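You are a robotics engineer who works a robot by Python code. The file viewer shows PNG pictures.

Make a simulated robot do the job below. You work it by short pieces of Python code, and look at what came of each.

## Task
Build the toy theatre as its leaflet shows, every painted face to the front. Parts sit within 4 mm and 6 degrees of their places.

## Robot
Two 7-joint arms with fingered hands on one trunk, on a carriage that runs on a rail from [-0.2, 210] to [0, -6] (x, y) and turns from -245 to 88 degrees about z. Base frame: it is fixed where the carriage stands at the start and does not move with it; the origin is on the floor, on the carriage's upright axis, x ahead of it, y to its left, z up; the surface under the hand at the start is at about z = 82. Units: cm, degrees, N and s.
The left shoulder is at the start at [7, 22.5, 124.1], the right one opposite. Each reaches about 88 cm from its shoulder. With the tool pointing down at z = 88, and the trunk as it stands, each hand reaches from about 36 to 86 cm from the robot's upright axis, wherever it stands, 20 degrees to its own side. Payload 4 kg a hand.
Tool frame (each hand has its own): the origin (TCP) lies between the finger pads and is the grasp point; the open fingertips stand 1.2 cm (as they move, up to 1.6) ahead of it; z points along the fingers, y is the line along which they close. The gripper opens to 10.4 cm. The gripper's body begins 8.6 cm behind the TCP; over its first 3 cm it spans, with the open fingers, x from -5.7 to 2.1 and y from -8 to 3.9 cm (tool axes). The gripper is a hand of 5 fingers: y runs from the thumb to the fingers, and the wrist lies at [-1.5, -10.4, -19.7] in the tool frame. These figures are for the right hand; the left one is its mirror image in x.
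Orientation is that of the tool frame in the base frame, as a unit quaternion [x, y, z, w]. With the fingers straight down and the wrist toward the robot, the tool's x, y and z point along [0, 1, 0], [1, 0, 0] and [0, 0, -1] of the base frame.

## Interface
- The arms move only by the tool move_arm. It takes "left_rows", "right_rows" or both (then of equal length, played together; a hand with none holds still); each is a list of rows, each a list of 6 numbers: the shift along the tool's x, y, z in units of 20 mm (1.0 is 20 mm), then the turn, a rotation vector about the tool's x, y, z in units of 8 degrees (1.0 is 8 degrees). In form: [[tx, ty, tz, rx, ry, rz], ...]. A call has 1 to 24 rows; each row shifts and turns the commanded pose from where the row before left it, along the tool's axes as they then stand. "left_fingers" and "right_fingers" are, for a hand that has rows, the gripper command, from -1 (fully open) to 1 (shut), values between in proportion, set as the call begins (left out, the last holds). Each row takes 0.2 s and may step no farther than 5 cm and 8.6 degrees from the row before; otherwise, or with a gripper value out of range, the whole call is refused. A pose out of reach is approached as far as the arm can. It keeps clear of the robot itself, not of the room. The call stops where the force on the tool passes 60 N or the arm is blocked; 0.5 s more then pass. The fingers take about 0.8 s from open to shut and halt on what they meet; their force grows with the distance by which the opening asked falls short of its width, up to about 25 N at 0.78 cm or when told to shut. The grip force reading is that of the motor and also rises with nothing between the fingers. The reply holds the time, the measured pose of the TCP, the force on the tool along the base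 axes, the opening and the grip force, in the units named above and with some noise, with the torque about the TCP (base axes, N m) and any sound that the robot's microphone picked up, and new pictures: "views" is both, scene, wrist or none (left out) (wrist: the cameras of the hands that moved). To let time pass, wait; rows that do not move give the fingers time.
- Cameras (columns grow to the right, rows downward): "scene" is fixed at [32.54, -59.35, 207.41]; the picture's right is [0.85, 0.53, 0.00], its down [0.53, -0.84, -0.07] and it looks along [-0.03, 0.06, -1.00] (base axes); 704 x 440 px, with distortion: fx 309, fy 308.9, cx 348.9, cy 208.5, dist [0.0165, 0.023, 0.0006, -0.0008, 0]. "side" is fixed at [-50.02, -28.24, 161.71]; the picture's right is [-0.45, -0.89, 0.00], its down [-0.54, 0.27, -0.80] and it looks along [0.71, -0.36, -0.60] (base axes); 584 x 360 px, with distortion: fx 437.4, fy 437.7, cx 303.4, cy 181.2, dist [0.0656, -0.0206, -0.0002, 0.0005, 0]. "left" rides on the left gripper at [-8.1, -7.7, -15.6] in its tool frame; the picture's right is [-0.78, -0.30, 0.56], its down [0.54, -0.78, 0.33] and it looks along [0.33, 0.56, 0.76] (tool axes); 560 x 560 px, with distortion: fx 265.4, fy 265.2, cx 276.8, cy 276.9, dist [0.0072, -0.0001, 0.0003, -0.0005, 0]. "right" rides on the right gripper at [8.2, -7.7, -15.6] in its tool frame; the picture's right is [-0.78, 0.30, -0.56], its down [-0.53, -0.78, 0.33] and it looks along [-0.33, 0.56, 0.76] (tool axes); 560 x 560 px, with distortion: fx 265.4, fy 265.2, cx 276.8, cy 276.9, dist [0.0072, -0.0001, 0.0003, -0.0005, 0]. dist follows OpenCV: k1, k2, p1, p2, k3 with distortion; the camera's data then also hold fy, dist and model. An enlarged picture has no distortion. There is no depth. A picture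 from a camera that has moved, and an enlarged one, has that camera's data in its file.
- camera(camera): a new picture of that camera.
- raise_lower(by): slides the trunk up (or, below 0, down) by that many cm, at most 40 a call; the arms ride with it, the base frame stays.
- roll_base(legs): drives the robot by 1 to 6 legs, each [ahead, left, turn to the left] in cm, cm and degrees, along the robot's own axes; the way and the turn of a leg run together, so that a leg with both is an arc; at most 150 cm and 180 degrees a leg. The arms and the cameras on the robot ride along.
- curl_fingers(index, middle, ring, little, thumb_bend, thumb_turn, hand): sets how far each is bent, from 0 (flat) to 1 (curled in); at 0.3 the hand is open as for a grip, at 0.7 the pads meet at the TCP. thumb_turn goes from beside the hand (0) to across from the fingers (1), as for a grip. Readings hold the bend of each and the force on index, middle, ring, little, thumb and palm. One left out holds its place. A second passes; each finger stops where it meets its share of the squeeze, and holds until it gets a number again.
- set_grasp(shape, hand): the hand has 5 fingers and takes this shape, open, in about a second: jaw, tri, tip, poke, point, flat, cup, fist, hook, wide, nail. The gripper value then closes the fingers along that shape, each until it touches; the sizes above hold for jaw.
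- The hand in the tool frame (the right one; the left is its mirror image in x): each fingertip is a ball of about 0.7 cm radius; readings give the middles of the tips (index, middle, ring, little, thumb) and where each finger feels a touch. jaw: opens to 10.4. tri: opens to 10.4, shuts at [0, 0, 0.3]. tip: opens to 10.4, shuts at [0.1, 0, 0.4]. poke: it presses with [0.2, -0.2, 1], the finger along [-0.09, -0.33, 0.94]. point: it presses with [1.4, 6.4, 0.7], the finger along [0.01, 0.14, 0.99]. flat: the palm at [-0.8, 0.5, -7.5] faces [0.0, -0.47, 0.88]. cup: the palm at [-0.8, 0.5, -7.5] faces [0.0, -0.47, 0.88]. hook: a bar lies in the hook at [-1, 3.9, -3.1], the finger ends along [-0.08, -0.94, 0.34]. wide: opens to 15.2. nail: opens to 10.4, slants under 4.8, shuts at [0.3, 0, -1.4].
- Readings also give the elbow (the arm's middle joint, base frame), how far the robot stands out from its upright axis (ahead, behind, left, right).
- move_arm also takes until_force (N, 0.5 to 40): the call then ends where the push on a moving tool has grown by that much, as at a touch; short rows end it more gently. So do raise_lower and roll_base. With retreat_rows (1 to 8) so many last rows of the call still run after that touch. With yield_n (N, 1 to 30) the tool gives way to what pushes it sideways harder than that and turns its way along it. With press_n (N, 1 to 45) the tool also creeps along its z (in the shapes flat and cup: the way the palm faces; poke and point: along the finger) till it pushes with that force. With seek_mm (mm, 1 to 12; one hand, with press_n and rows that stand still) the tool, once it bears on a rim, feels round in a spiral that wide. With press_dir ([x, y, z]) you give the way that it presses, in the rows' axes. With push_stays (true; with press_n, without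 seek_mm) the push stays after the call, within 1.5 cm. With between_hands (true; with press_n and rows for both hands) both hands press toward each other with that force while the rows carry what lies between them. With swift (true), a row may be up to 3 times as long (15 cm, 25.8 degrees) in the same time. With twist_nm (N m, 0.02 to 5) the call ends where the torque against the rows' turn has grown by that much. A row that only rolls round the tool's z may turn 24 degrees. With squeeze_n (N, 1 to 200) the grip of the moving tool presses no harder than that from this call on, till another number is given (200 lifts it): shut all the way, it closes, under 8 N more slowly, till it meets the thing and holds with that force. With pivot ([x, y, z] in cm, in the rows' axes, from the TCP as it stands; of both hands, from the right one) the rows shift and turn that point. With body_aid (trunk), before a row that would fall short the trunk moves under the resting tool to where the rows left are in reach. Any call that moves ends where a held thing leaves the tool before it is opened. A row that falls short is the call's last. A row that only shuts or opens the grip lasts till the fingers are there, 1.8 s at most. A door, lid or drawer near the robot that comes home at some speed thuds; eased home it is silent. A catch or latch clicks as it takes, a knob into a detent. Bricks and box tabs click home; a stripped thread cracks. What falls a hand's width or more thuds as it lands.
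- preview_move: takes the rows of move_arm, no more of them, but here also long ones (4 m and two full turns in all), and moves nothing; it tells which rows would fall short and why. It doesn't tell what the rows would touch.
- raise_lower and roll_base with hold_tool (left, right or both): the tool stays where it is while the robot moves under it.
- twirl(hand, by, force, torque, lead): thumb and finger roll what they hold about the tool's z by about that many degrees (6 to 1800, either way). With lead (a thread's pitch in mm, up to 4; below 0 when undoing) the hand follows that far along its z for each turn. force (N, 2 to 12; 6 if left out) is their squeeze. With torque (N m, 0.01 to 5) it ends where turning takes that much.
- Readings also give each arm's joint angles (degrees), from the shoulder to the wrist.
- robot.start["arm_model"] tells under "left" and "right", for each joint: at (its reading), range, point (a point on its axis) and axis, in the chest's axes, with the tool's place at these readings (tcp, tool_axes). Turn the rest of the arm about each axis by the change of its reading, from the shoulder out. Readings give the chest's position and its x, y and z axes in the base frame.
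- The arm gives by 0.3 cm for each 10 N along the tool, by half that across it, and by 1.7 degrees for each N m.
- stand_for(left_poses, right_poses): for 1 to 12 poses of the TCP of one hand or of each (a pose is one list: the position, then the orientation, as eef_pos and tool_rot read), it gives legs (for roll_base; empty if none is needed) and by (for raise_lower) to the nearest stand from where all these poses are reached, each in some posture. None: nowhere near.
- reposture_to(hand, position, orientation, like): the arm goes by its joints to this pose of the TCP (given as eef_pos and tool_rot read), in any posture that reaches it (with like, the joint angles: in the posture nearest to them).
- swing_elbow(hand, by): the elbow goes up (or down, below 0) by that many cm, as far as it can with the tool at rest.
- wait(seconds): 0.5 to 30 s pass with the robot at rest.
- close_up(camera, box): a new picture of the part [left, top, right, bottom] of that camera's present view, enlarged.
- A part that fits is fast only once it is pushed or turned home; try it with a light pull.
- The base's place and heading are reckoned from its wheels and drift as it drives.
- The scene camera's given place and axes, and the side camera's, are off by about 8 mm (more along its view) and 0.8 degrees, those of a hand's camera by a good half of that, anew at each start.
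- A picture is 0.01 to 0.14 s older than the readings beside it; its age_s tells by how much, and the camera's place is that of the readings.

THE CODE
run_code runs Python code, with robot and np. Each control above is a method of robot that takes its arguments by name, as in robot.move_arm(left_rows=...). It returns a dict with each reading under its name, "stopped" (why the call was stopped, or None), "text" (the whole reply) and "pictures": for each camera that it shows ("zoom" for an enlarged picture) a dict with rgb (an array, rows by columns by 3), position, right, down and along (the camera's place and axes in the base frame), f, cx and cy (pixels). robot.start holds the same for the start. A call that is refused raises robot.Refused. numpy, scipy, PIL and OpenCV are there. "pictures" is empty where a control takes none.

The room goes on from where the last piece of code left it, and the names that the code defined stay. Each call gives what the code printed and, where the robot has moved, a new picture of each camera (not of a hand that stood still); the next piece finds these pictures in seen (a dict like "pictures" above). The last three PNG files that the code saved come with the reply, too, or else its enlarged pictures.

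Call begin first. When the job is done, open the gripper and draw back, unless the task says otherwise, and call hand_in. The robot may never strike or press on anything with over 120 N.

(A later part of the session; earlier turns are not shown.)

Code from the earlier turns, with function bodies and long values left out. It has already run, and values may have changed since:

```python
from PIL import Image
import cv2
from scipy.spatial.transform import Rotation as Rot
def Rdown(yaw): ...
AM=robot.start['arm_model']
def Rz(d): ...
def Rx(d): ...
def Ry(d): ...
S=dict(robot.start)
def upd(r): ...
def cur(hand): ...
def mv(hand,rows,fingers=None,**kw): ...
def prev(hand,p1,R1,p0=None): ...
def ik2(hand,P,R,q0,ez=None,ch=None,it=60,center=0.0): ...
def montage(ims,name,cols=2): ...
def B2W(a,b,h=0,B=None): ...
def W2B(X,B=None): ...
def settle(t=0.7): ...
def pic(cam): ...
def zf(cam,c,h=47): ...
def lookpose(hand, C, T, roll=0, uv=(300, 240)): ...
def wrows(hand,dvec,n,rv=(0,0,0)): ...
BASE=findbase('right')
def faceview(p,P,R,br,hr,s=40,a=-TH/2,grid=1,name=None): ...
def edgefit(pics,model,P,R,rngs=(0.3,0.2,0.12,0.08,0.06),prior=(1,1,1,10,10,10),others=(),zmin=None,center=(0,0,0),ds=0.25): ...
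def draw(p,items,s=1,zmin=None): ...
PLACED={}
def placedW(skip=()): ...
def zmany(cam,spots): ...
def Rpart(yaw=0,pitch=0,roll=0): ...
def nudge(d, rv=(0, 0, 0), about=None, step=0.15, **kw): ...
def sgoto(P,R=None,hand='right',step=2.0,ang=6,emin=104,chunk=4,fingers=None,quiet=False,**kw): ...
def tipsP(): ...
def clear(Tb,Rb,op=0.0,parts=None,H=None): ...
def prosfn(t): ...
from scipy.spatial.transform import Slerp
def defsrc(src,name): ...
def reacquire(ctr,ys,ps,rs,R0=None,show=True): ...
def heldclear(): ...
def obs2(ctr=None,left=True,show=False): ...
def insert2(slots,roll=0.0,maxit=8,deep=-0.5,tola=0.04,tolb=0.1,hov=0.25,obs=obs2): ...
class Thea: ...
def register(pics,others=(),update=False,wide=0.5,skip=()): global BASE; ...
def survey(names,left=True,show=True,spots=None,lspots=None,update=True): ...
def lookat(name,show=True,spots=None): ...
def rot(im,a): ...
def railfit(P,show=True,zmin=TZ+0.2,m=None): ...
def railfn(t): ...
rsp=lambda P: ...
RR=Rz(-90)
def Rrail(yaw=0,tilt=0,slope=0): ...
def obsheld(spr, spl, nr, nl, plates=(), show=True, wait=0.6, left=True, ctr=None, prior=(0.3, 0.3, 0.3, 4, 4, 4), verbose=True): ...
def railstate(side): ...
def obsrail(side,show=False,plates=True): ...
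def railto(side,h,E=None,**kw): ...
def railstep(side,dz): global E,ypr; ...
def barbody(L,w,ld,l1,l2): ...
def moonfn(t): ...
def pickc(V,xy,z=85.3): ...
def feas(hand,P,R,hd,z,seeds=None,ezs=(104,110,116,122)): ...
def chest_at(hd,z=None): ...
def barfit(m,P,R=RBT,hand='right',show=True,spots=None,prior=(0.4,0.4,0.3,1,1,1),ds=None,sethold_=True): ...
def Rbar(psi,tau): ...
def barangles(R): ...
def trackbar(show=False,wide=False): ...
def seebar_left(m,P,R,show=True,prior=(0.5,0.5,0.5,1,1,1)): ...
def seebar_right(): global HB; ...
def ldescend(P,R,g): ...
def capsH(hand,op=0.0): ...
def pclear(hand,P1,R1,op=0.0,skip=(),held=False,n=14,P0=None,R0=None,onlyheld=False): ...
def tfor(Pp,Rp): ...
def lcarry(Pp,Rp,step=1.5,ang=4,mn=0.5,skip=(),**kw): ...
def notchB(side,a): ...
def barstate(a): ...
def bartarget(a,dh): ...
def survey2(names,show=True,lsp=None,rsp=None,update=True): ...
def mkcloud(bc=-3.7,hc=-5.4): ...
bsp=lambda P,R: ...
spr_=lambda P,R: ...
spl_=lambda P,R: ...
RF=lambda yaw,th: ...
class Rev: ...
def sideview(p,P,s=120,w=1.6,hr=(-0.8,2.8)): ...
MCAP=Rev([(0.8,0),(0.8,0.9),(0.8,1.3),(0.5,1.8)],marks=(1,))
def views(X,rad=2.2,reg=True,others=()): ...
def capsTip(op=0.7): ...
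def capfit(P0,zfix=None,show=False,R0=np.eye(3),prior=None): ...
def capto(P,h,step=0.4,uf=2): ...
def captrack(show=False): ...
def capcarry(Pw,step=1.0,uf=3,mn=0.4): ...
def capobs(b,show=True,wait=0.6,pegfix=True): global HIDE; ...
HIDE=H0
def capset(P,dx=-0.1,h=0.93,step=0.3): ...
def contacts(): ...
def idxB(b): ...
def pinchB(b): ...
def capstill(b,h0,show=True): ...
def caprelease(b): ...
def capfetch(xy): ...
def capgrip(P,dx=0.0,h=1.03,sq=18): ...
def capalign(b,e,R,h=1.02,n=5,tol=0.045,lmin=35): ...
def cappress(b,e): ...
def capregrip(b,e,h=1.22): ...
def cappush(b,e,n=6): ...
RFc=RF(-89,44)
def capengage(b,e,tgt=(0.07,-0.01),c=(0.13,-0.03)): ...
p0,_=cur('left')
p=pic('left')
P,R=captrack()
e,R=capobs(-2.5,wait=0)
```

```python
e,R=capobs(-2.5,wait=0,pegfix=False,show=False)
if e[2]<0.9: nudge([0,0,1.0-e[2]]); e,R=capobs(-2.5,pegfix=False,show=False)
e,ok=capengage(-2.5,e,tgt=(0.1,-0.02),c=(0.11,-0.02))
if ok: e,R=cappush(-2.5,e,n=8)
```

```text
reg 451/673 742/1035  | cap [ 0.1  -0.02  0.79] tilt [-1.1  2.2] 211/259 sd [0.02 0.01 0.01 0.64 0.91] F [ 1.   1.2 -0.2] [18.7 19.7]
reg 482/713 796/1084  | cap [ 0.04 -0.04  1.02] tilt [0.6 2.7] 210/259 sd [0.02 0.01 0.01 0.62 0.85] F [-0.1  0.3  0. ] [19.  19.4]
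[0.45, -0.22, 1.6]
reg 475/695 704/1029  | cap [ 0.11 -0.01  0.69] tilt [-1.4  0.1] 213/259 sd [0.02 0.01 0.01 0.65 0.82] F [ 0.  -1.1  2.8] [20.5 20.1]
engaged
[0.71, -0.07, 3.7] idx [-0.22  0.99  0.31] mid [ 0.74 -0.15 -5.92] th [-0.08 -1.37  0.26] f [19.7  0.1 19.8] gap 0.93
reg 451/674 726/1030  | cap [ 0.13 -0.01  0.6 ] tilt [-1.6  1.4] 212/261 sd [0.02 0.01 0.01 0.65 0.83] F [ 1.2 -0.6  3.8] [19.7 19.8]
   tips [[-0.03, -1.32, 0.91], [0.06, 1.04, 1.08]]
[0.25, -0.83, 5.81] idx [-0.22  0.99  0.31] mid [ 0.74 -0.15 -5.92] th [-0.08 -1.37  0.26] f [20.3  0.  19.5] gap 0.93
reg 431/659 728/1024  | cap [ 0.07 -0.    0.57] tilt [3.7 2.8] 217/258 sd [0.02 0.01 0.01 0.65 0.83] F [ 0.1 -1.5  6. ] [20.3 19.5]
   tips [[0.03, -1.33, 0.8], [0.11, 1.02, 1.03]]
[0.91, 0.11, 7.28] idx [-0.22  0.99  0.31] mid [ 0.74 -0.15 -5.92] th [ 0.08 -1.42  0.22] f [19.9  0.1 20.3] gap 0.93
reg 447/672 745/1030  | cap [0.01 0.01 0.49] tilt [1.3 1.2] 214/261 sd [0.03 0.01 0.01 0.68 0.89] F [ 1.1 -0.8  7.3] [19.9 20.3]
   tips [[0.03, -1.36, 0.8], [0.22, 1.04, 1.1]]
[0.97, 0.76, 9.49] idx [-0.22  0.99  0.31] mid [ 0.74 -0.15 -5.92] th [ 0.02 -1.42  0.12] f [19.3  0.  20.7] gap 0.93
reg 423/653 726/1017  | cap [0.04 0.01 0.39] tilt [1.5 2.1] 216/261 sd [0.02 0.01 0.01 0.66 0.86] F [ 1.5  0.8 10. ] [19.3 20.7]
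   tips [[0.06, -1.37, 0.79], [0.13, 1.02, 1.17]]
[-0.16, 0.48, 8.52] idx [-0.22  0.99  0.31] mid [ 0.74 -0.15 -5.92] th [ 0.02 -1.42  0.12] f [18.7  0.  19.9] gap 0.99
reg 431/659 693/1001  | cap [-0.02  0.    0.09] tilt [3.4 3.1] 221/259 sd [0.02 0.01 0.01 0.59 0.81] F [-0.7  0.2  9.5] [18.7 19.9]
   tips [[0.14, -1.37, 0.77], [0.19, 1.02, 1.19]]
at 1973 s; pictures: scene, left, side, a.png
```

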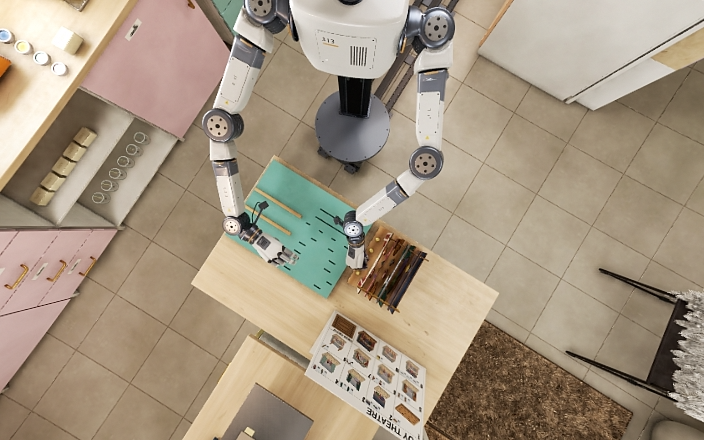

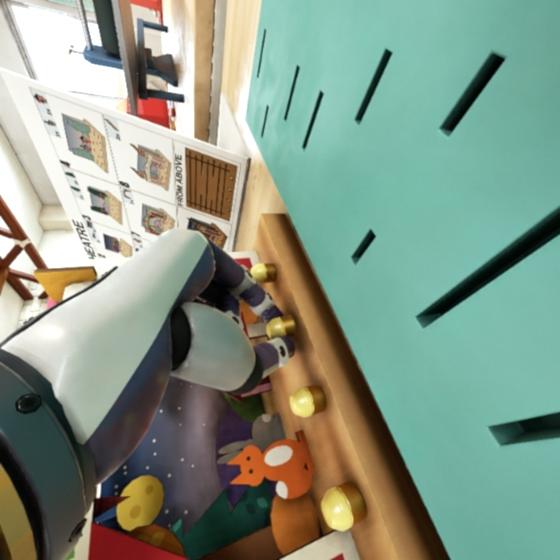

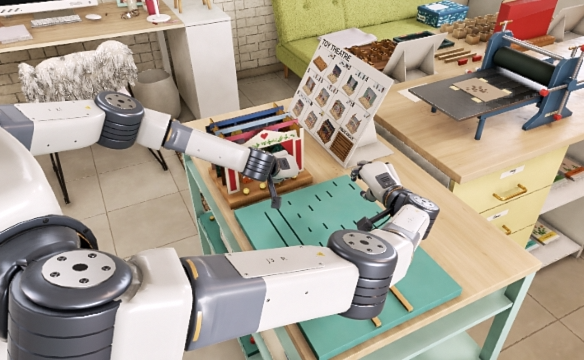

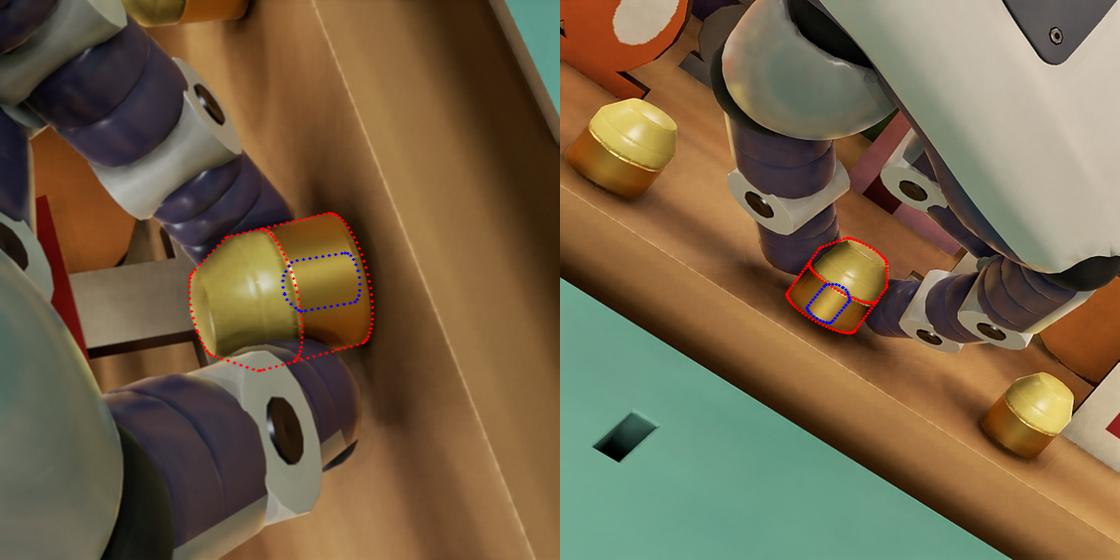

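```python
nudge([-0.06,0,0.35],step=0.1); r=settle(0.6); print(r['left_mean force'])
mv('left',[[0]*6]*5,fingers=0.58); nudge([0,0,0.3],step=0.15); settle(0.5)
S['left_mean force']=[0,0,0]
e,R=capregrip(-2.5,e)
e,R=cappush(-2.5,e)
```

```text
[1.13, -0.22, 4.77]
[0.23, 0.44, 0.21]
reg 457/687 716/1031  | cap [ 0.05 -0.02  0.05] tilt [1.2 2.1] 246/262 sd [0.02 0.01 0.01 0.65 0.92] F [-0.2  0.8  0.8] [0.1 0. ]
   tips [[0.28, -2.2, 1.05], [0.27, 1.53, 1.26]]
[ 0.34 -0.16  1.21] [0.05 0.03 1.26]
reg 442/694 668/1003  | cap [ 0.06 -0.02  0.04] tilt [1.7 1.5] 248/261 sd [0.02 0.01 0.01 0.63 0.88] F [0.2 0.8 0.6] [0. 0.]
   tips [[-0.04, -2.03, 1.2], [-0.05, 1.7, 1.36]]
[ 0.05 -0.01  1.32] [0.08 0.01 1.25]
idx [-0.14  1.12  0.45] mid [ 0.95 -0.14 -5.75] th [-0.08 -1.3   0.27] f [20.9  0.  19.6] gap 0.79 [[0.05, 0.33, 0.07], [0.03, -0.52, 0.03]] [1.55, -1.43, 0.97]
reg 424/656 690/982  | cap [ 0.08 -0.01  0.04] tilt [-0.7  1.1] 217/261 sd [0.02 0.01 0.01 0.67 0.91] F [ 1.2 -1.2  0.9] [20.9 19.6]
   tips [[0.02, -1.34, 1.06], [-0.04, 1.08, 1.28]]
[0.87, -0.37, 4.25] idx [-0.14  1.12  0.45] mid [ 0.95 -0.14 -5.75] th [-0.08 -1.3   0.27] f [20.9  0.1 20.6] gap 0.78
reg 424/652 670/989  | cap [ 0.08 -0.    0.04] tilt [-1.7  0.8] 213/261 sd [0.02 0.01 0.01 0.65 0.9 ] F [1.2 0.3 4.5] [20.9 20.6]
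   tips [[0.03, -1.37, 1.02], [-0.02, 1.05, 1.22]]
[0.76, -0.18, 6.8] idx [-0.14  1.12  0.45] mid [ 0.95 -0.14 -5.75] th [-0.08 -1.3   0.27] f [21.4  0.  21.4] gap 0.78
reg 423/649 695/997  | cap [ 0.1  -0.02  0.02] tilt [-1.2  0.5] 221/261 sd [0.02 0.01 0.01 0.62 0.88] F [0.6 0.4 7.6] [21.4 21.4]
   tips [[0.01, -1.35, 1.0], [-0.05, 1.07, 1.19]]
[-0.65, 0.67, 8.33] idx [-0.14  1.12  0.45] mid [ 0.95 -0.14 -5.75] th [-0.08 -1.3   0.27] f [21.2  0.1 22.2] gap 0.78
reg 419/650 701/1008  | cap [0.05 0.   0.01] tilt [-0.7  0.3] 220/261 sd [0.02 0.01 0.01 0.61 0.84] F [-0.3  1.5  8.3] [21.2 22.2]
   tips [[0.05, -1.38, 0.98], [-0.01, 1.05, 1.16]]
[-0.73, 2.91, 11.58] idx [-0.14  1.12  0.45] mid [ 0.95 -0.14 -5.75] th [-0.03 -1.28  0.27] f [21.   0.1 24.5] gap 0.80
reg 432/650 683/946  | cap [ 0.06  0.   -0.03] tilt [-1.4  0.2] 216/261 sd [0.02 0.01 0.01 0.62 0.9 ] F [-0.3  3.  11.3] [21.  24.5]
   tips [[0.06, -1.38, 0.97], [0.05, 1.02, 1.17]]
at 1995 s; pictures: scene, side, a.png
```

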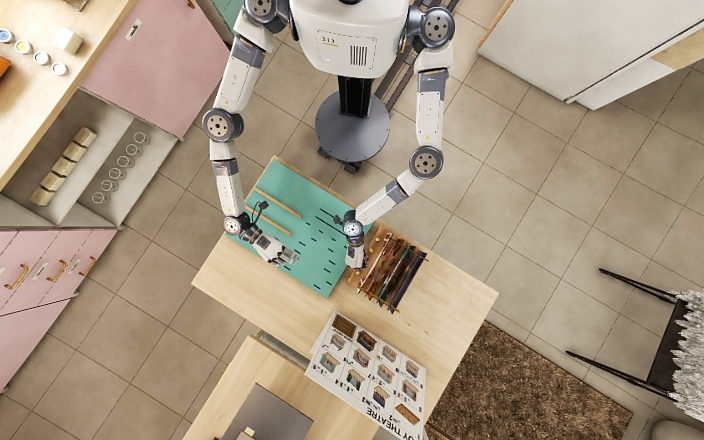

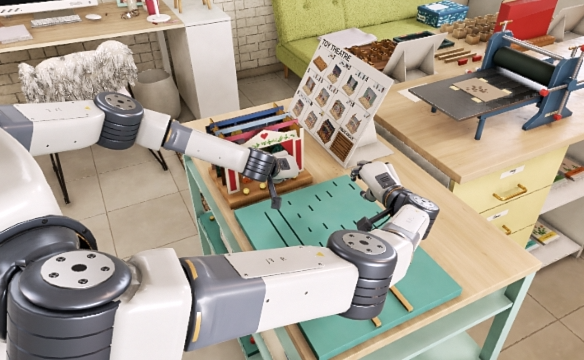

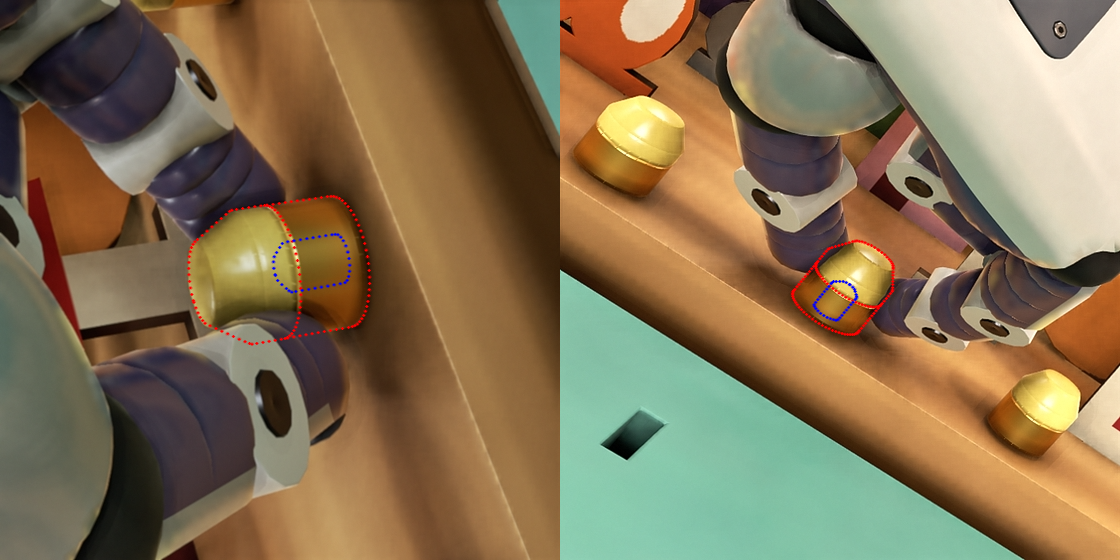

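```python
e,R=caprelease(-2.5)
p0,_=cur('left'); sgoto([36,p0[1],90],RFc,hand='left',step=1.2,ang=3,chunk=8,quiet=True,until_force=4)
sgoto([35,-60,96],RF(-80,32),hand='left',step=1.5,ang=3,chunk=8,until_force=4); settle(0.8)
def capsurvey():
    global HIDE
    bs=(7.5,2.5,-2.5,-7.5)
    pl=zmany('left',[(B2W(-7,0,4),15)]+[(B2W(-9.1,b,0.9),1.8) for b in bs]); pr=zmany('right',[(B2W(-6,0,7),14)]+[(B2W(-9.1,b,0.9),1.8) for b in bs])
    pl,il=register(pl,update=True); pr,ir=register(pr); print(il['inl'],il['ntot'],ir['inl'],ir['ntot'],BASE); ims=[];ims2=[]
    for i,b in enumerate(bs):
        best=None; G=B2W(-9.1,b,0); ps=[pl[i+1],pr[i+1]]
        for d in ([0,0,0],[.1,0,0],[0,0,.1],[-.1,0,0]):
            o=edgefit(ps,MCAP,G+d,np.eye(3),rngs=(0.15,0.1,0.07,0.05,0.04),prior=(0.3,0.3,0.3,8,8,0.01),center=(0,0,0.9))
            if best is None or o[2]['inl']>best[2]['inl']: best=o
        P,R,info=best; print(b,np.round(Rz(-BASE[3])@(P-G),2),np.round(np.degrees((Rz(-BASE[3])@R)[:2,2]),1),info['inl'],info['ntot'])
        ims.append(cv2.resize(draw(ps[0],[(MCAP,P,R,(255,0,0))]),(400,400))); ims2.append(cv2.resize(draw(ps[1],[(MCAP,P,R,(255,0,0))]),(400,400)))
    montage(ims+ims2,'a.png',cols=4)
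capsurvey()
```

```text
[0.76, 0.49, 8.59]
idx [-0.03  2.    0.39] mid [ 0.8  -0.33 -4.84] th [ 0.02 -2.16  0.26] f [0.  0.  0.1] gap 2.71 left p=[ 43.69 -67.7   85.89] F=[-0.1 -0.5 -0.2] M=[0.01 0.   0.02] gap=2.71 ff=0.2 q=[  71.   14. -105.   56.   23.  -55.   44.]
reg 567/788 913/1219  | cap [ 0.12 -0.03 -0.01] tilt [-4.9  1.1] 257/262 sd [0.02 0.01 0.01 0.68 0.9 ] F [ 0.8 -0.4  0.1] [0.1 0. ]
   tips [[-0.35, -2.15, 3.47], [-0.35, 2.01, 3.66]]
left p=[ 34.97 -60.04  96.17] F=[ 0.6 -0.5  0. ] M=[0.   0.01 0.  ] gap=2.71 ff=0.0 q=[ 78.  22. -97.  90.  31. -84.  53.] elbow [45.43, -28.68, 120.21] err 0.18 0.3
1540 1881 2476 3010 [ 52.62 -64.84  84.42   1.02]
7.5 [ 0.05 -0.01  0.04] [-4.4  0.8] 256 262
2.5 [ 0.02 -0.01  0.04] [-4. -0.] 258 264
-2.5 [ 0.03 -0.02  0.02] [-4.   1.1] 255 263
-7.5 [ 0.04 -0.01  0.03] [-2.8 -0.5] 222 262
at 2011 s; pictures: scene, left, side, a.png
```

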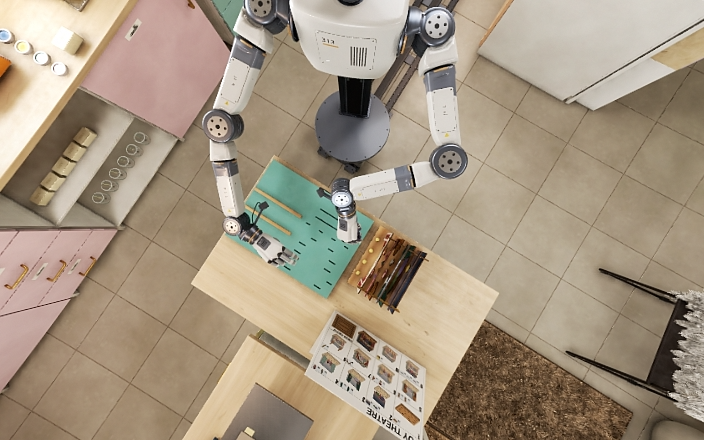

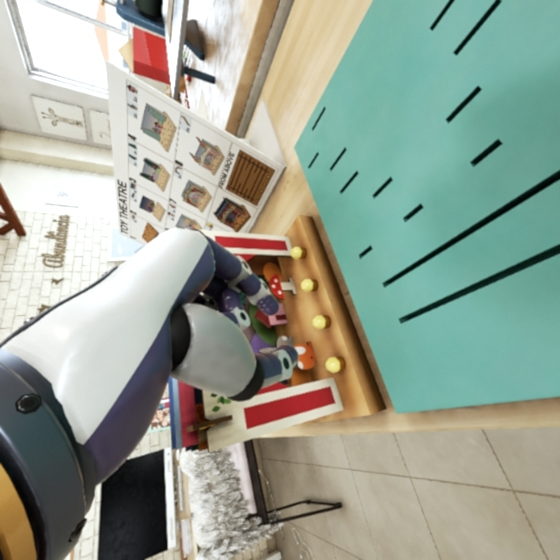

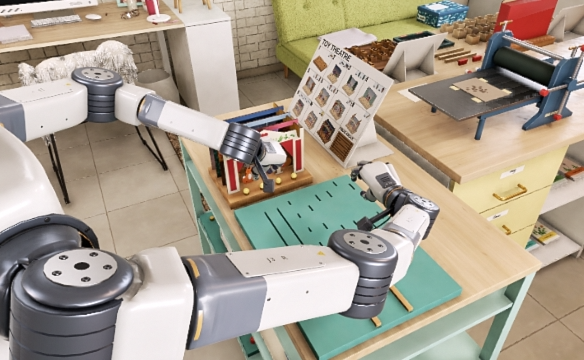

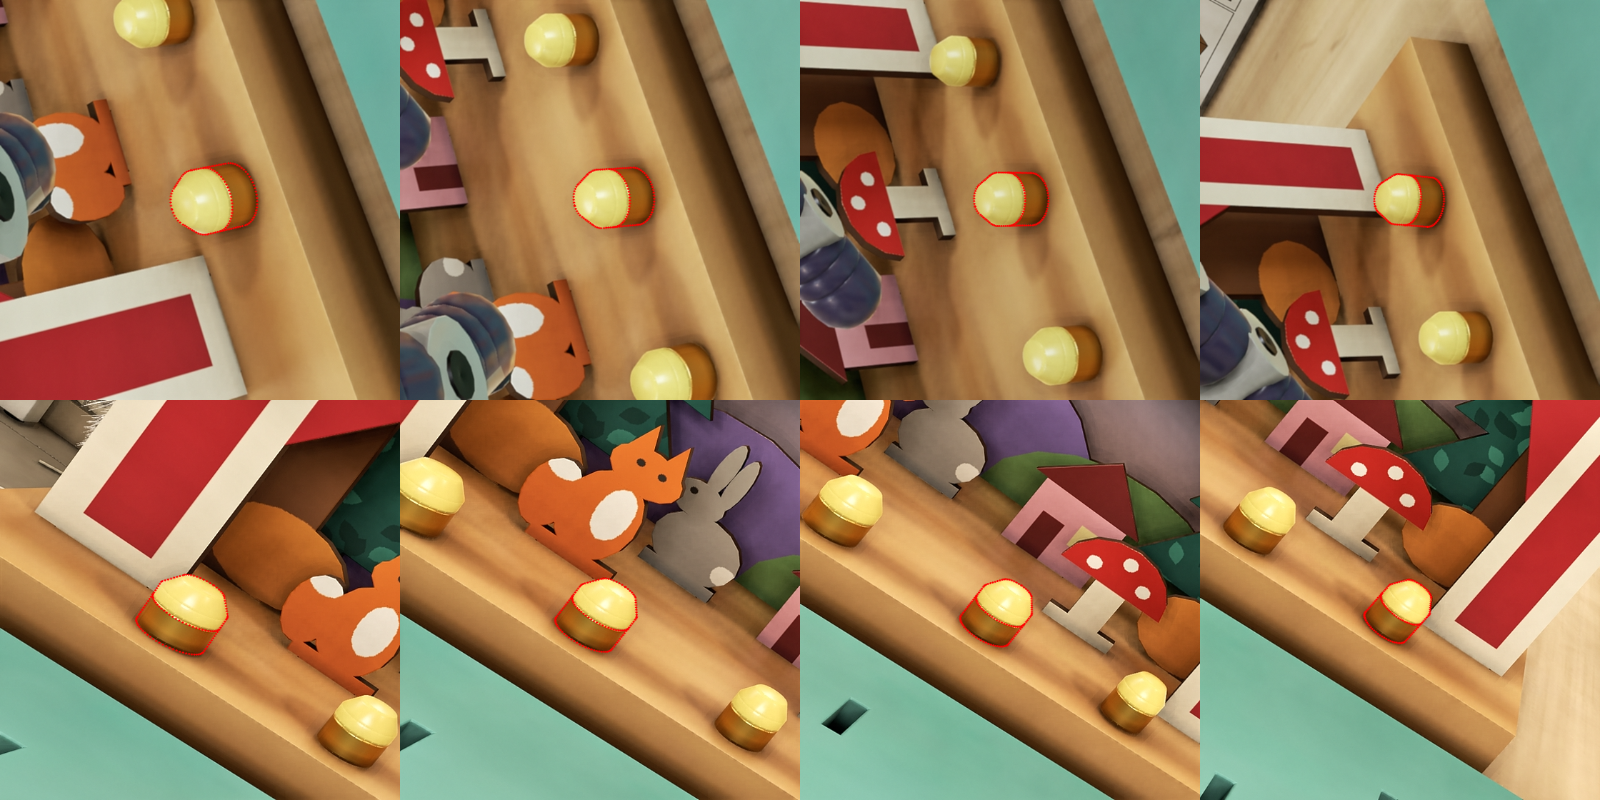

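```python
q0=np.array(S['left_joint angles'],float); Pc,Rc=cur('left'); rg=np.array(AM['left']['range']); T=B2W(-9.1,2,1); cands=[]
for C in ([36,-34,97],[40,-32,97],[33,-36,96],[36,-30,99]):
  for uv in ((400,300),(380,200),(450,250),(330,170),(400,380)):
    for roll in range(-90,91,15):
        Pt,Rt=lookpose('left',np.array(C,float),T,roll,uv); ang=np.degrees(Rot.from_matrix(Rc.T@Rt).magnitude())
        Q,Rr,I=capsTip(1.3); X=Pt+Q@Rt.T
        if ang>75 or (X[:,2]-Rr).min()<88: continue
        c=clear(W2B(Pt),Rz(-BASE[3])@Rt,H=(Q,Rr,I))[0][0]
        if c<3: continue
        q,e,el=ik2('left',Pt,Rt,q0,ez=118,it=40)
        if e<0.1:
            m=min(np.min(q-rg[:,0]),np.min(rg[:,1]-q),abs(q[5])-5,q[3]-15); cands.append((m,ang,C,uv,roll,Pt,Rt,q,el,c))
cands.sort(key=lambda t:0.3*t[1]-t[0]); print(len(cands))
for c in cands[:10]: print(round(c[0]),round(c[1]),c[2],c[3],c[4],np.round(c[5]),np.round(c[6][:,2],2),np.round(c[7]),np.round(c[8]),c[9])
```

```text
52
31 23 [36, -34, 97] (330, 170) 30 [ 50. -45.  90.] [ 0.46 -0.29 -0.84] [ 53.  65. -90. 113. -10. -47.  65.] [ 56.  -4. 118.] 3.86
29 22 [33, -36, 96] (330, 170) 45 [ 48. -47.  92.] [ 0.65 -0.24 -0.72] [  62.   58. -100.  115.  -10.  -65.   57.] [ 56.  -9. 118.] 3.13
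38 53 [40, -32, 97] (450, 250) 30 [ 53. -46.  94.] [ 0.29 -0.7  -0.65] [ 44.  70. -89. 106. -62. -46. 127.] [ 56.  -0. 118.] 4.51
32 34 [40, -32, 97] (330, 170) 45 [ 52. -46.  93.] [ 0.57 -0.39 -0.72] [ 46.  69. -78. 112. -10. -37.  43.] [ 56.  -1. 118.] 3.72
31 33 [36, -34, 97] (380, 200) 30 [ 50. -46.  92.] [ 0.43 -0.46 -0.78] [ 52.  66. -92. 113. -29. -48.  86.] [ 56.  -3. 118.] 3.84
29 27 [36, -34, 97] (330, 170) 45 [ 50. -46.  93.] [ 0.62 -0.3  -0.73] [ 55.  64. -90. 115.  -9. -52.  49.] [ 56.  -5. 118.] 3.55
30 32 [33, -36, 96] (380, 200) 30 [ 48. -47.  91.] [ 0.49 -0.42 -0.77] [  61.   60. -105.  114.  -27.  -63.   90.] [ 56.  -7. 118.] 3.72
36 52 [40, -32, 97] (450, 250) 45 [ 52. -47.  96.] [ 0.37 -0.72 -0.59] [ 41.  71. -82. 108. -65. -41. 113.] [ 56.   0. 118.] 3.48
33 51 [36, -34, 97] (450, 250) 30 [ 51. -46.  94.] [ 0.38 -0.65 -0.66] [  54.   66. -102.  111.  -49.  -61.  118.] [ 56.  -4. 118.] 4.43
35 58 [36, -34, 97] (450, 250) 15 [ 50. -45.  91.] [ 0.28 -0.66 -0.7 ] [  58.   63. -110.  109.  -46.  -67.  134.] [ 56.  -5. 118.] 3.89
at 2011 s; pictures: none, as the robot has not moved
```

```python
Pv,Rv=lookpose('left',np.array([36,-33,97.]),T,30,(380,200))
def tclear(P1,R1,n=10):
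    P0,R0=cur('left'); sl=Slerp([0,1],Rot.from_matrix([R0,R1])); H=capsTip(1.3)
    return min(clear(W2B(P0+(np.asarray(P1)-P0)*u),Rz(-BASE[3])@sl(u).as_matrix(),H=H)[0] for u in np.linspace(0,1,n))
W1=np.array([37,-44,95.])
for Pk in (W1,Pv):
    print(tclear(Pk,Rv),prev('left',Pk,Rv)[:25]); sgoto(Pk,Rv,hand='left',step=1.5,ang=4,chunk=8,until_force=4)
settle(0.8); capsurvey()
```

```text
(6.21, 'railL', 10) every row is in reach
lef
left p=[ 36.89 -43.87  94.82] F=[-0.4  0.1 -0.6] M=[-0.02 -0.01 -0.01] gap=2.71 ff=0.1 q=[  65.   56. -112.  130.  -26.  -77.   84.] elbow [55.56, -10.16, 117.74] err 0.25 0.5
(4.69, 'treeL', 0) every row is in reach
lef
left p=[ 49.85 -45.44  92.28] F=[-0.4  0.1  0.1] M=[ 0.01 -0.01 -0.01] gap=2.71 ff=0.1 q=[  67.   67. -110.  115.  -32.  -51.   94.] elbow [57.07, -3.99, 120.5] err 0.22 0.4
2095 2682 2566 3088 [ 52.8  -64.87  84.43   0.93]
7.5 [-0.03 -0.02  0.03] [-0.9  1.5] 246 261
2.5 [-0.03 -0.    0.02] [-0.7 -0.1] 245 260
-2.5 [-0.02 -0.01  0.02] [-1.2  0.6] 230 260
-7.5 [-0.02  0.01  0.04] [-0.  -1.4] 214 260
at 2026 s; pictures: scene, left, side, a.png
```

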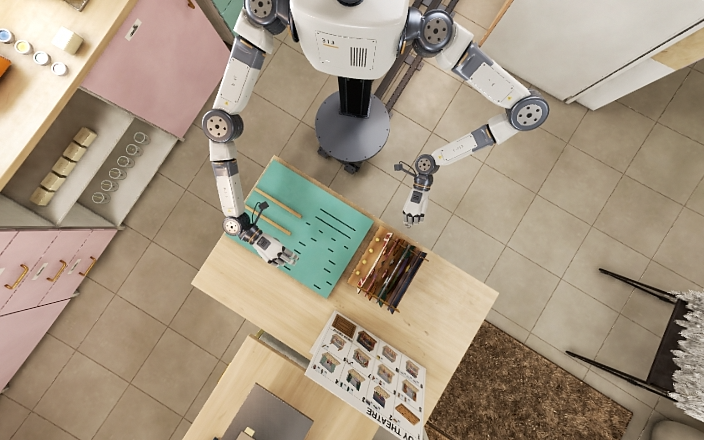

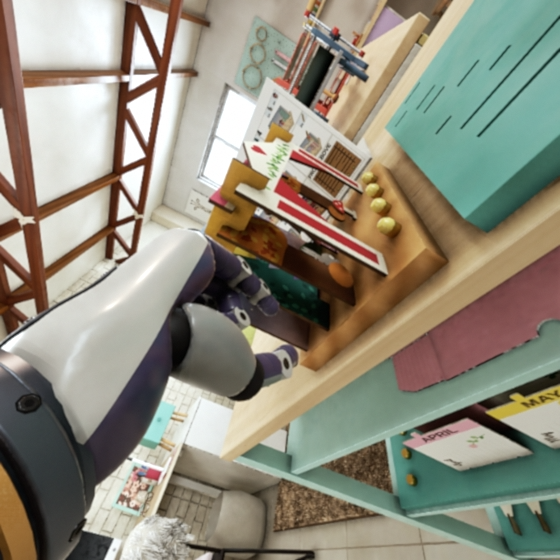

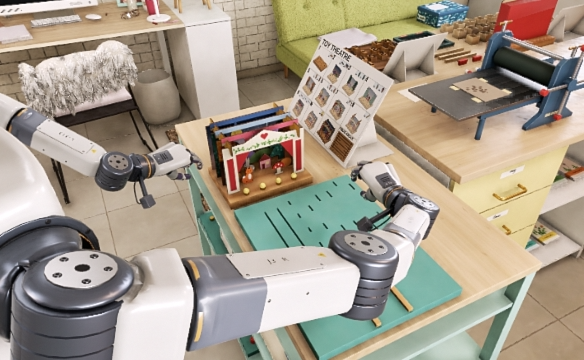

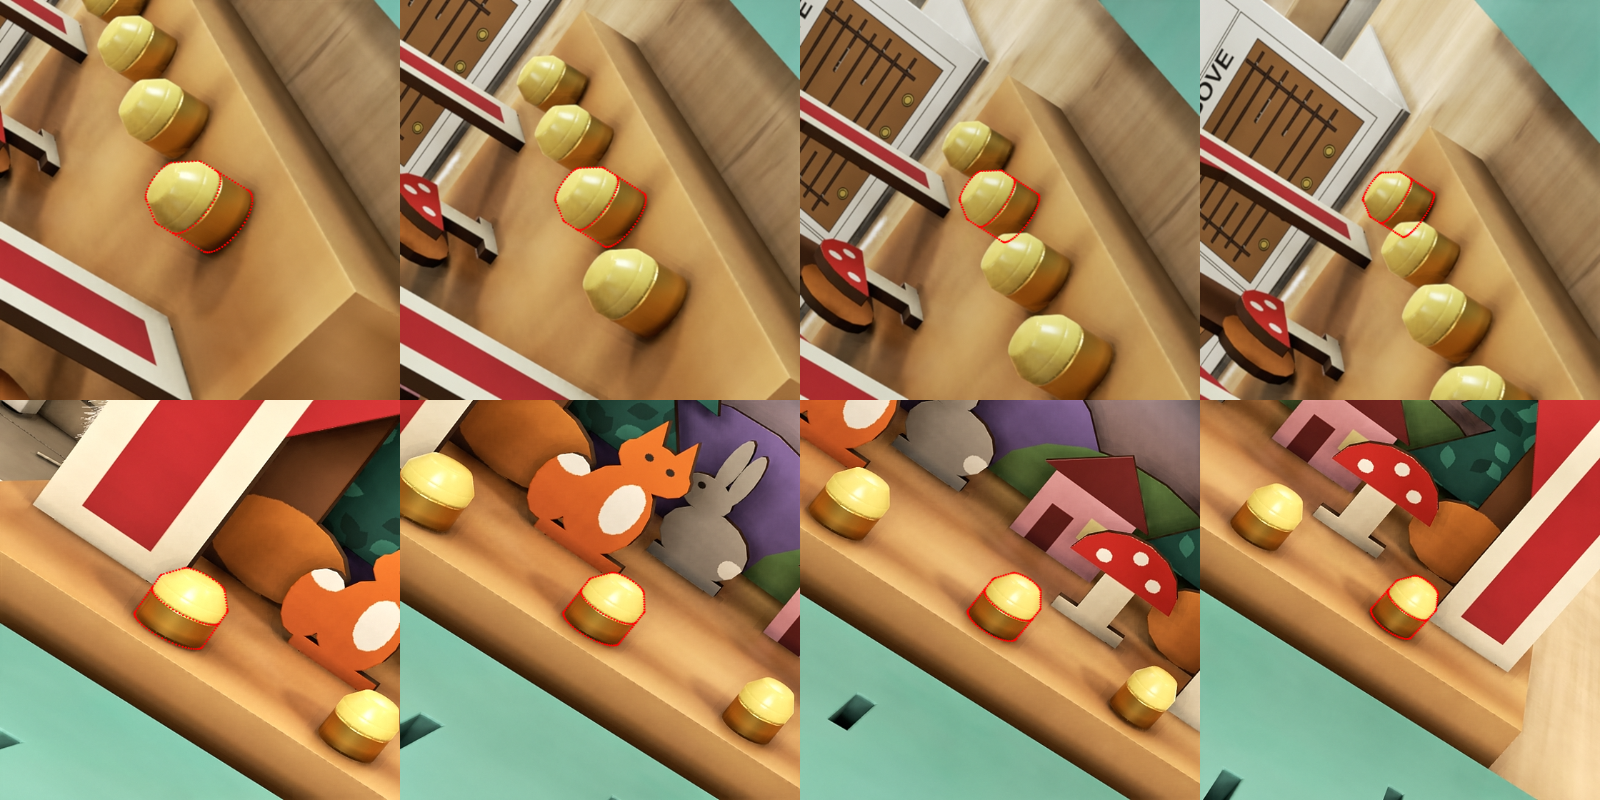

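```python
def fullsurvey(lsp,rsp,names=None):
    pl=zmany('left',lsp); pl,il=register(pl,update=True); pr=zmany('right',rsp); pr,ir=register(pr); pics=pl+pr
    print('base',BASE,'l %d/%d r %d/%d'%(il['inl'],il['ntot'],ir['inl'],ir['ntot']))
    for n in names or list(PLACED):
        m,P0,R0=PLACED[n]; rail=n.startswith('rail'); best=None
        for pt in (0,1.5,-1.5):
            o=edgefit(pics,m,B2W(*P0),Rz(BASE[3])@R0@Ry(pt),rngs=(0.15,0.1,0.07,0.06),prior=(0.06,0.06,0.06,0.5,2,0.7) if P0[2]<1 else (0.2,0.2,0.2,1,2,1),others=placedW((n,)),zmin=BASE[2]+0.1)
            if best is None or o[2]['inl']>best[2]['inl']: best=o
            if o[2]['inl']>0.75*o[2]['ntot']: break
        P,R,info=best; Rl=Rz(-BASE[3])@R
        print('  %-6s'%n,np.round(W2B(P),2),np.round(Rot.from_matrix(RR.T@Rl if rail else Rl).as_euler('ZYX',degrees=True),1),'%d/%d'%(info['inl'],info['ntot']))
    return pl,pr
pl,pr=fullsurvey([(B2W(-4,4,8),15),(B2W(-4,10,14),7)],[(B2W(-4,0,8),15),(B2W(-2,4,4),7),(B2W(-2,-4,4),7),(B2W(-4,0,14),9)])
montage([pl[0]['rgb'],pr[0]['rgb']],'a.png')
```

```text
base [ 52.79 -64.86  84.43   0.92] l 1452/2095 r 3213/3895
  back   [6.77 0.02 0.03] [0.1 0.  0.1] 94/117
  hill   [ 4.52 -0.07 -0.01] [0.4 0.3 0.2] 269/369
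  pineR  [  2.27 -10.01   0.01] [-0.5 -0.7  0.2] 168/286
  pineL  [2.28 9.99 0.01] [ 0.6 -0.4 -0.3] 240/363
  rab    [-0.03  2.63  0.01] [-0.3 -0.   0.3] 827/963
  house  [-0.04 -2.4   0.  ] [ 0.1  0.3 -0.1] 765/889
  treeR  [ -2.19 -10.     0.  ] [ 0.4 -0.3  0. ] 300/374
  treeL  [-2.28  9.98  0.03] [ 0.  -0.   0.1] 560/602
  mush   [-4.51 -4.78  0.01] [ 0.5  0.3 -0. ] 748/874
  fox    [-4.51  4.79  0.13] [-0.3  0.4  0. ] 514/630
  pros   [-6.72  0.02  0.02] [ 0.1 -0.1  0. ] 2187/2621
  railR  [ 0.01 -9.94 16.4 ] [0.5 0.3 0.2] 305/414
  railL  [ 0.01  9.96 16.42] [0.1 0.2 0. ] 416/503
  moon   [ 4.58  0.04 16.79] [0.1 0.  0.1] 48/50
  cloud  [ 0.04  0.02 16.82] [0.  0.3 0.2] 47/48
  bunt   [-4.5  -0.11 16.8 ] [0.1 0.2 0.1] 400/469
at 2026 s; pictures: a.png
```

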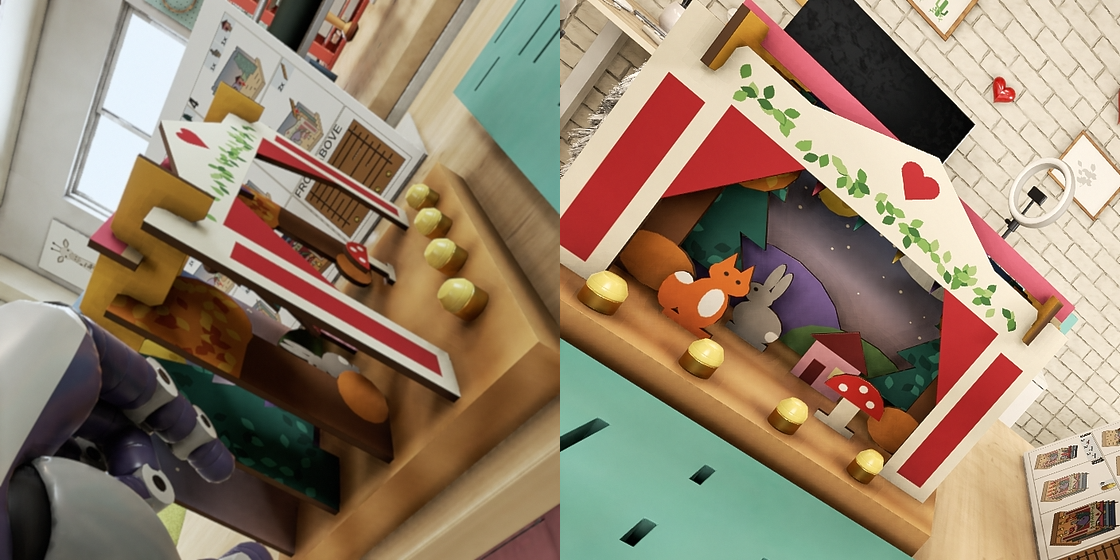

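```python
print(PLACED['fox'][1],PLACED['fox'][0].poly[:,1].min(),PLACED['mush'][1],PLACED['mush'][0].poly[:,1].min())
pr=zmany('right',[(B2W(-6,0,7),14),(B2W(-4.5,4.8,1.5),3),(B2W(-4.5,-4.8,1.5),3)]); pr,ir=register(pr)
i1=faceview(pr[1],B2W(-4.5,4.8,0),Rpart(),(-2.5,2.5),(-1,2.5),s=150,grid=0.5)
i2=faceview(pr[2],B2W(-4.5,-4.8,0),Rpart(),(-2.5,2.5),(-1,2.5),s=150,grid=0.5)
montage([i1,i2],'a.png')
```

```text
[-4.5   4.8   0.12] -1.72 [-4.51 -4.77  0.01] -1.72
at 2026 s; pictures: a.png
```

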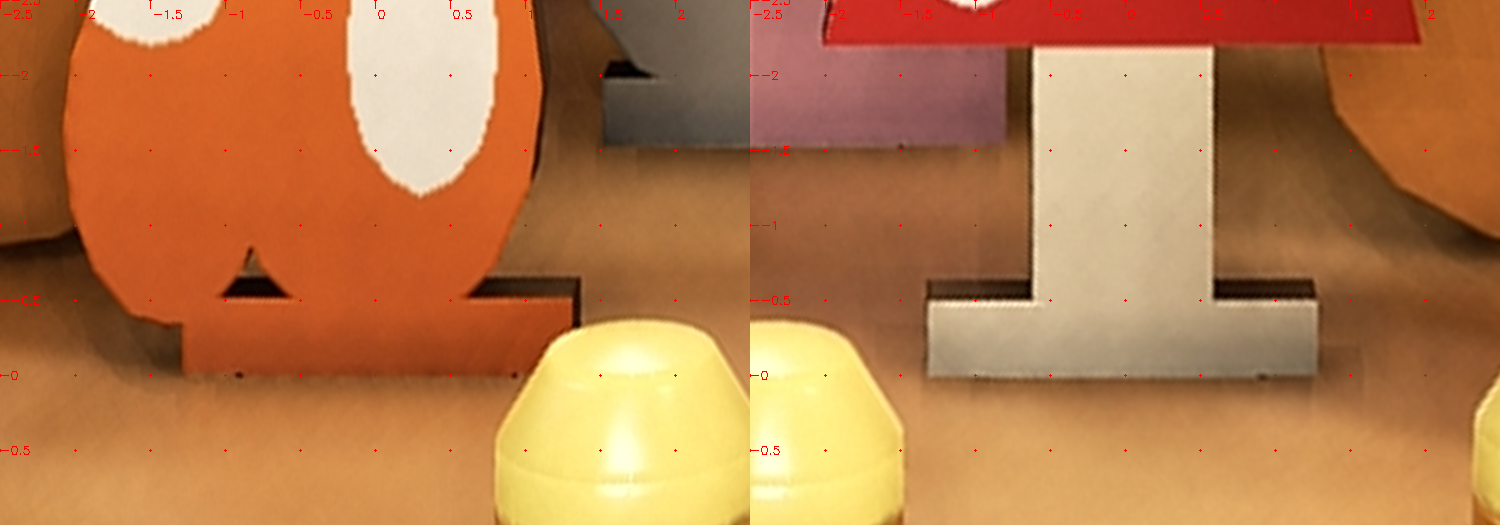

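```python
for Pk,Rk in ((W1,Rv),(np.array([35,-58,97.]),RF(-85,32))):
    print(tclear(Pk,Rk),prev('left',Pk,Rk)[:25]); sgoto(Pk,Rk,hand='left',step=1.5,ang=4,chunk=8,until_force=4)
settle(0.6)
p=pic('left'); Image.fromarray(np.asarray(p['rgb']).astype(np.uint8)).save('b.png')
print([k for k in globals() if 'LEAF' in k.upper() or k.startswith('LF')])
```

```text
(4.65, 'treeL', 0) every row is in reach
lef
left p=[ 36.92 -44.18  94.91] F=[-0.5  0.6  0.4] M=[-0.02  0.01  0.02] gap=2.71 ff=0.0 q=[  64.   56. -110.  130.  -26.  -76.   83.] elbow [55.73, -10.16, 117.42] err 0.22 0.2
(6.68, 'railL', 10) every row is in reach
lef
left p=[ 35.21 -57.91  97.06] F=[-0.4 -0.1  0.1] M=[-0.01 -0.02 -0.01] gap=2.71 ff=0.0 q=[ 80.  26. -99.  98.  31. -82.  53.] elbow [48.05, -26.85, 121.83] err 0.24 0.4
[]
at 2039 s; pictures: scene, left, side, b.png
```

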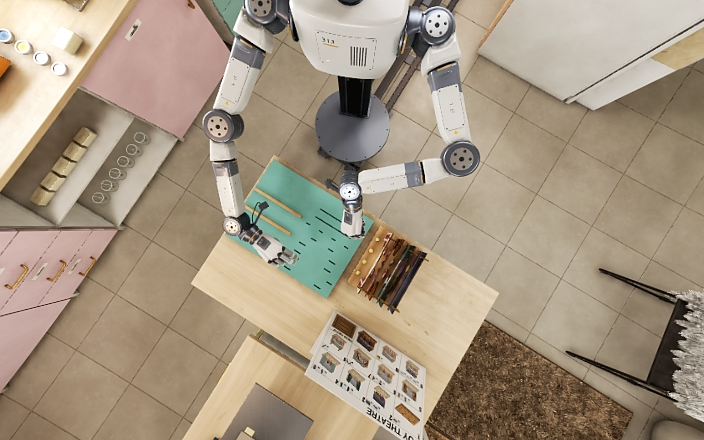

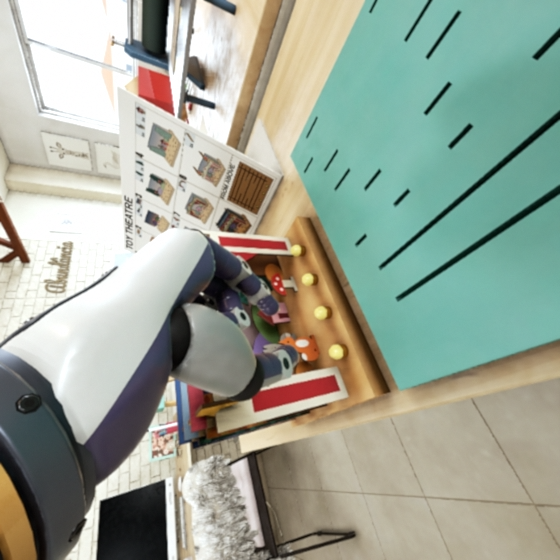

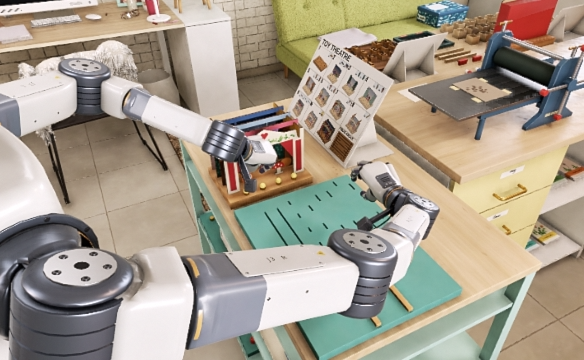

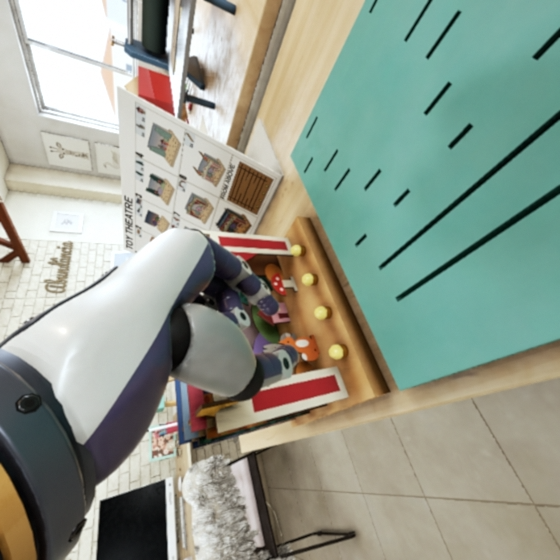

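```python
for Pk,Rk in (([32,-58,105],RF(-60,15)),([38,-60,108.5],Rdown(-22)@Rx(8)),([47,-68,108.5],Rdown(-22)@Rx(8))):
    Pk=np.array(Pk,float); print(tclear(Pk,Rk),prev('left',Pk,Rk)[:25]); sgoto(Pk,Rk,hand='left',chunk=8,until_force=4)
settle(0.6)
p=pic('left'); Image.fromarray(np.asarray(p['rgb']).astype(np.uint8)).save('b.png')
```

```text
(8.03, 'railL', 10) every row is in reach
lef
left p=[ 31.95 -57.85 105.12] F=[-0.1  0.  -0.2] M=[ 0.01 -0.02  0.  ] gap=2.71 ff=0.1 q=[ 82.  23. -85.  96.  44. -97.  71.] elbow [46.31, -28.43, 123.26] err 0.20 0.3
(8.38, 'pros', 0) every row is in reach
lef
left p=[ 37.92 -60.27 108.36] F=[ 0.4  0.1 -0.7] M=[0.   0.   0.01] gap=2.71 ff=0.0 q=[  82.   23.  -74.   81.   51. -105.   94.] elbow [46.65, -28.35, 123.37] err 0.31 0.4
(5.08, 'pros', 0) every row is in reach
lef
left p=[ 47.1  -67.92 108.5 ] F=[ 0.6 -0.1 -0.3] M=[-0.02 -0.03  0.02] gap=2.71 ff=0.1 q=[ 85.  14. -74.  46.  48. -90.  73.] elbow [42.51, -32.04, 125.76] err 0.13 0.3
at 2052 s; pictures: scene, left, side, b.png
```

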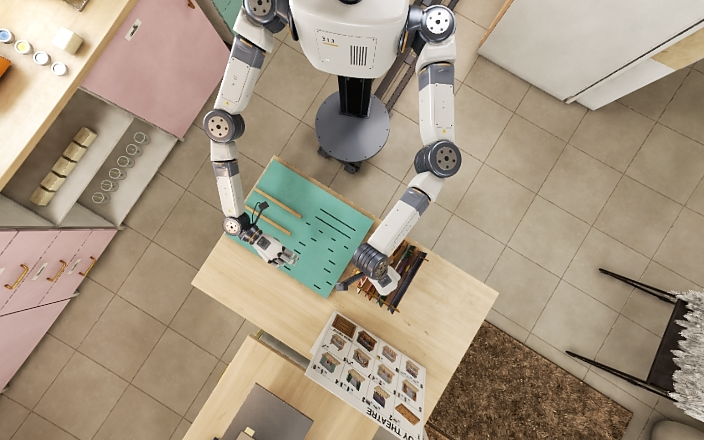

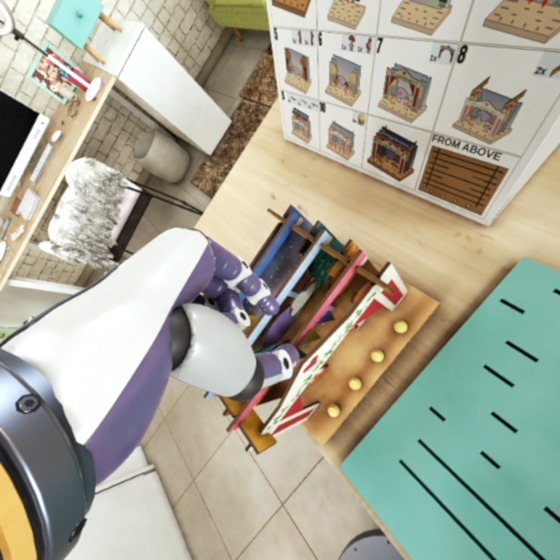

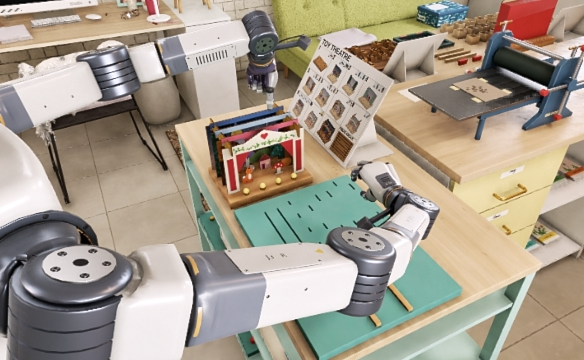

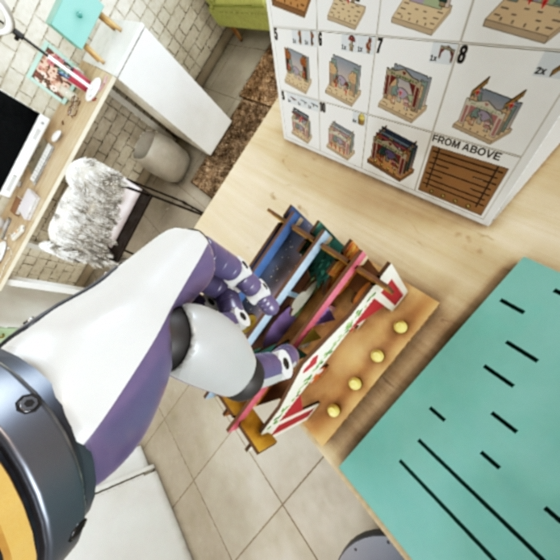

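```python
ps=[zf('left',c,47) for c in ((392,152),(462,175),(322,122),(488,105))]
montage([p['rgb'] for p in ps],'a.png')
ps=[zf('left',c,47) for c in ((325,65),(405,85))]
montage([p['rgb'] for p in ps],'b.png')
```

```text
at 2052 s; pictures: a.png, b.png
```

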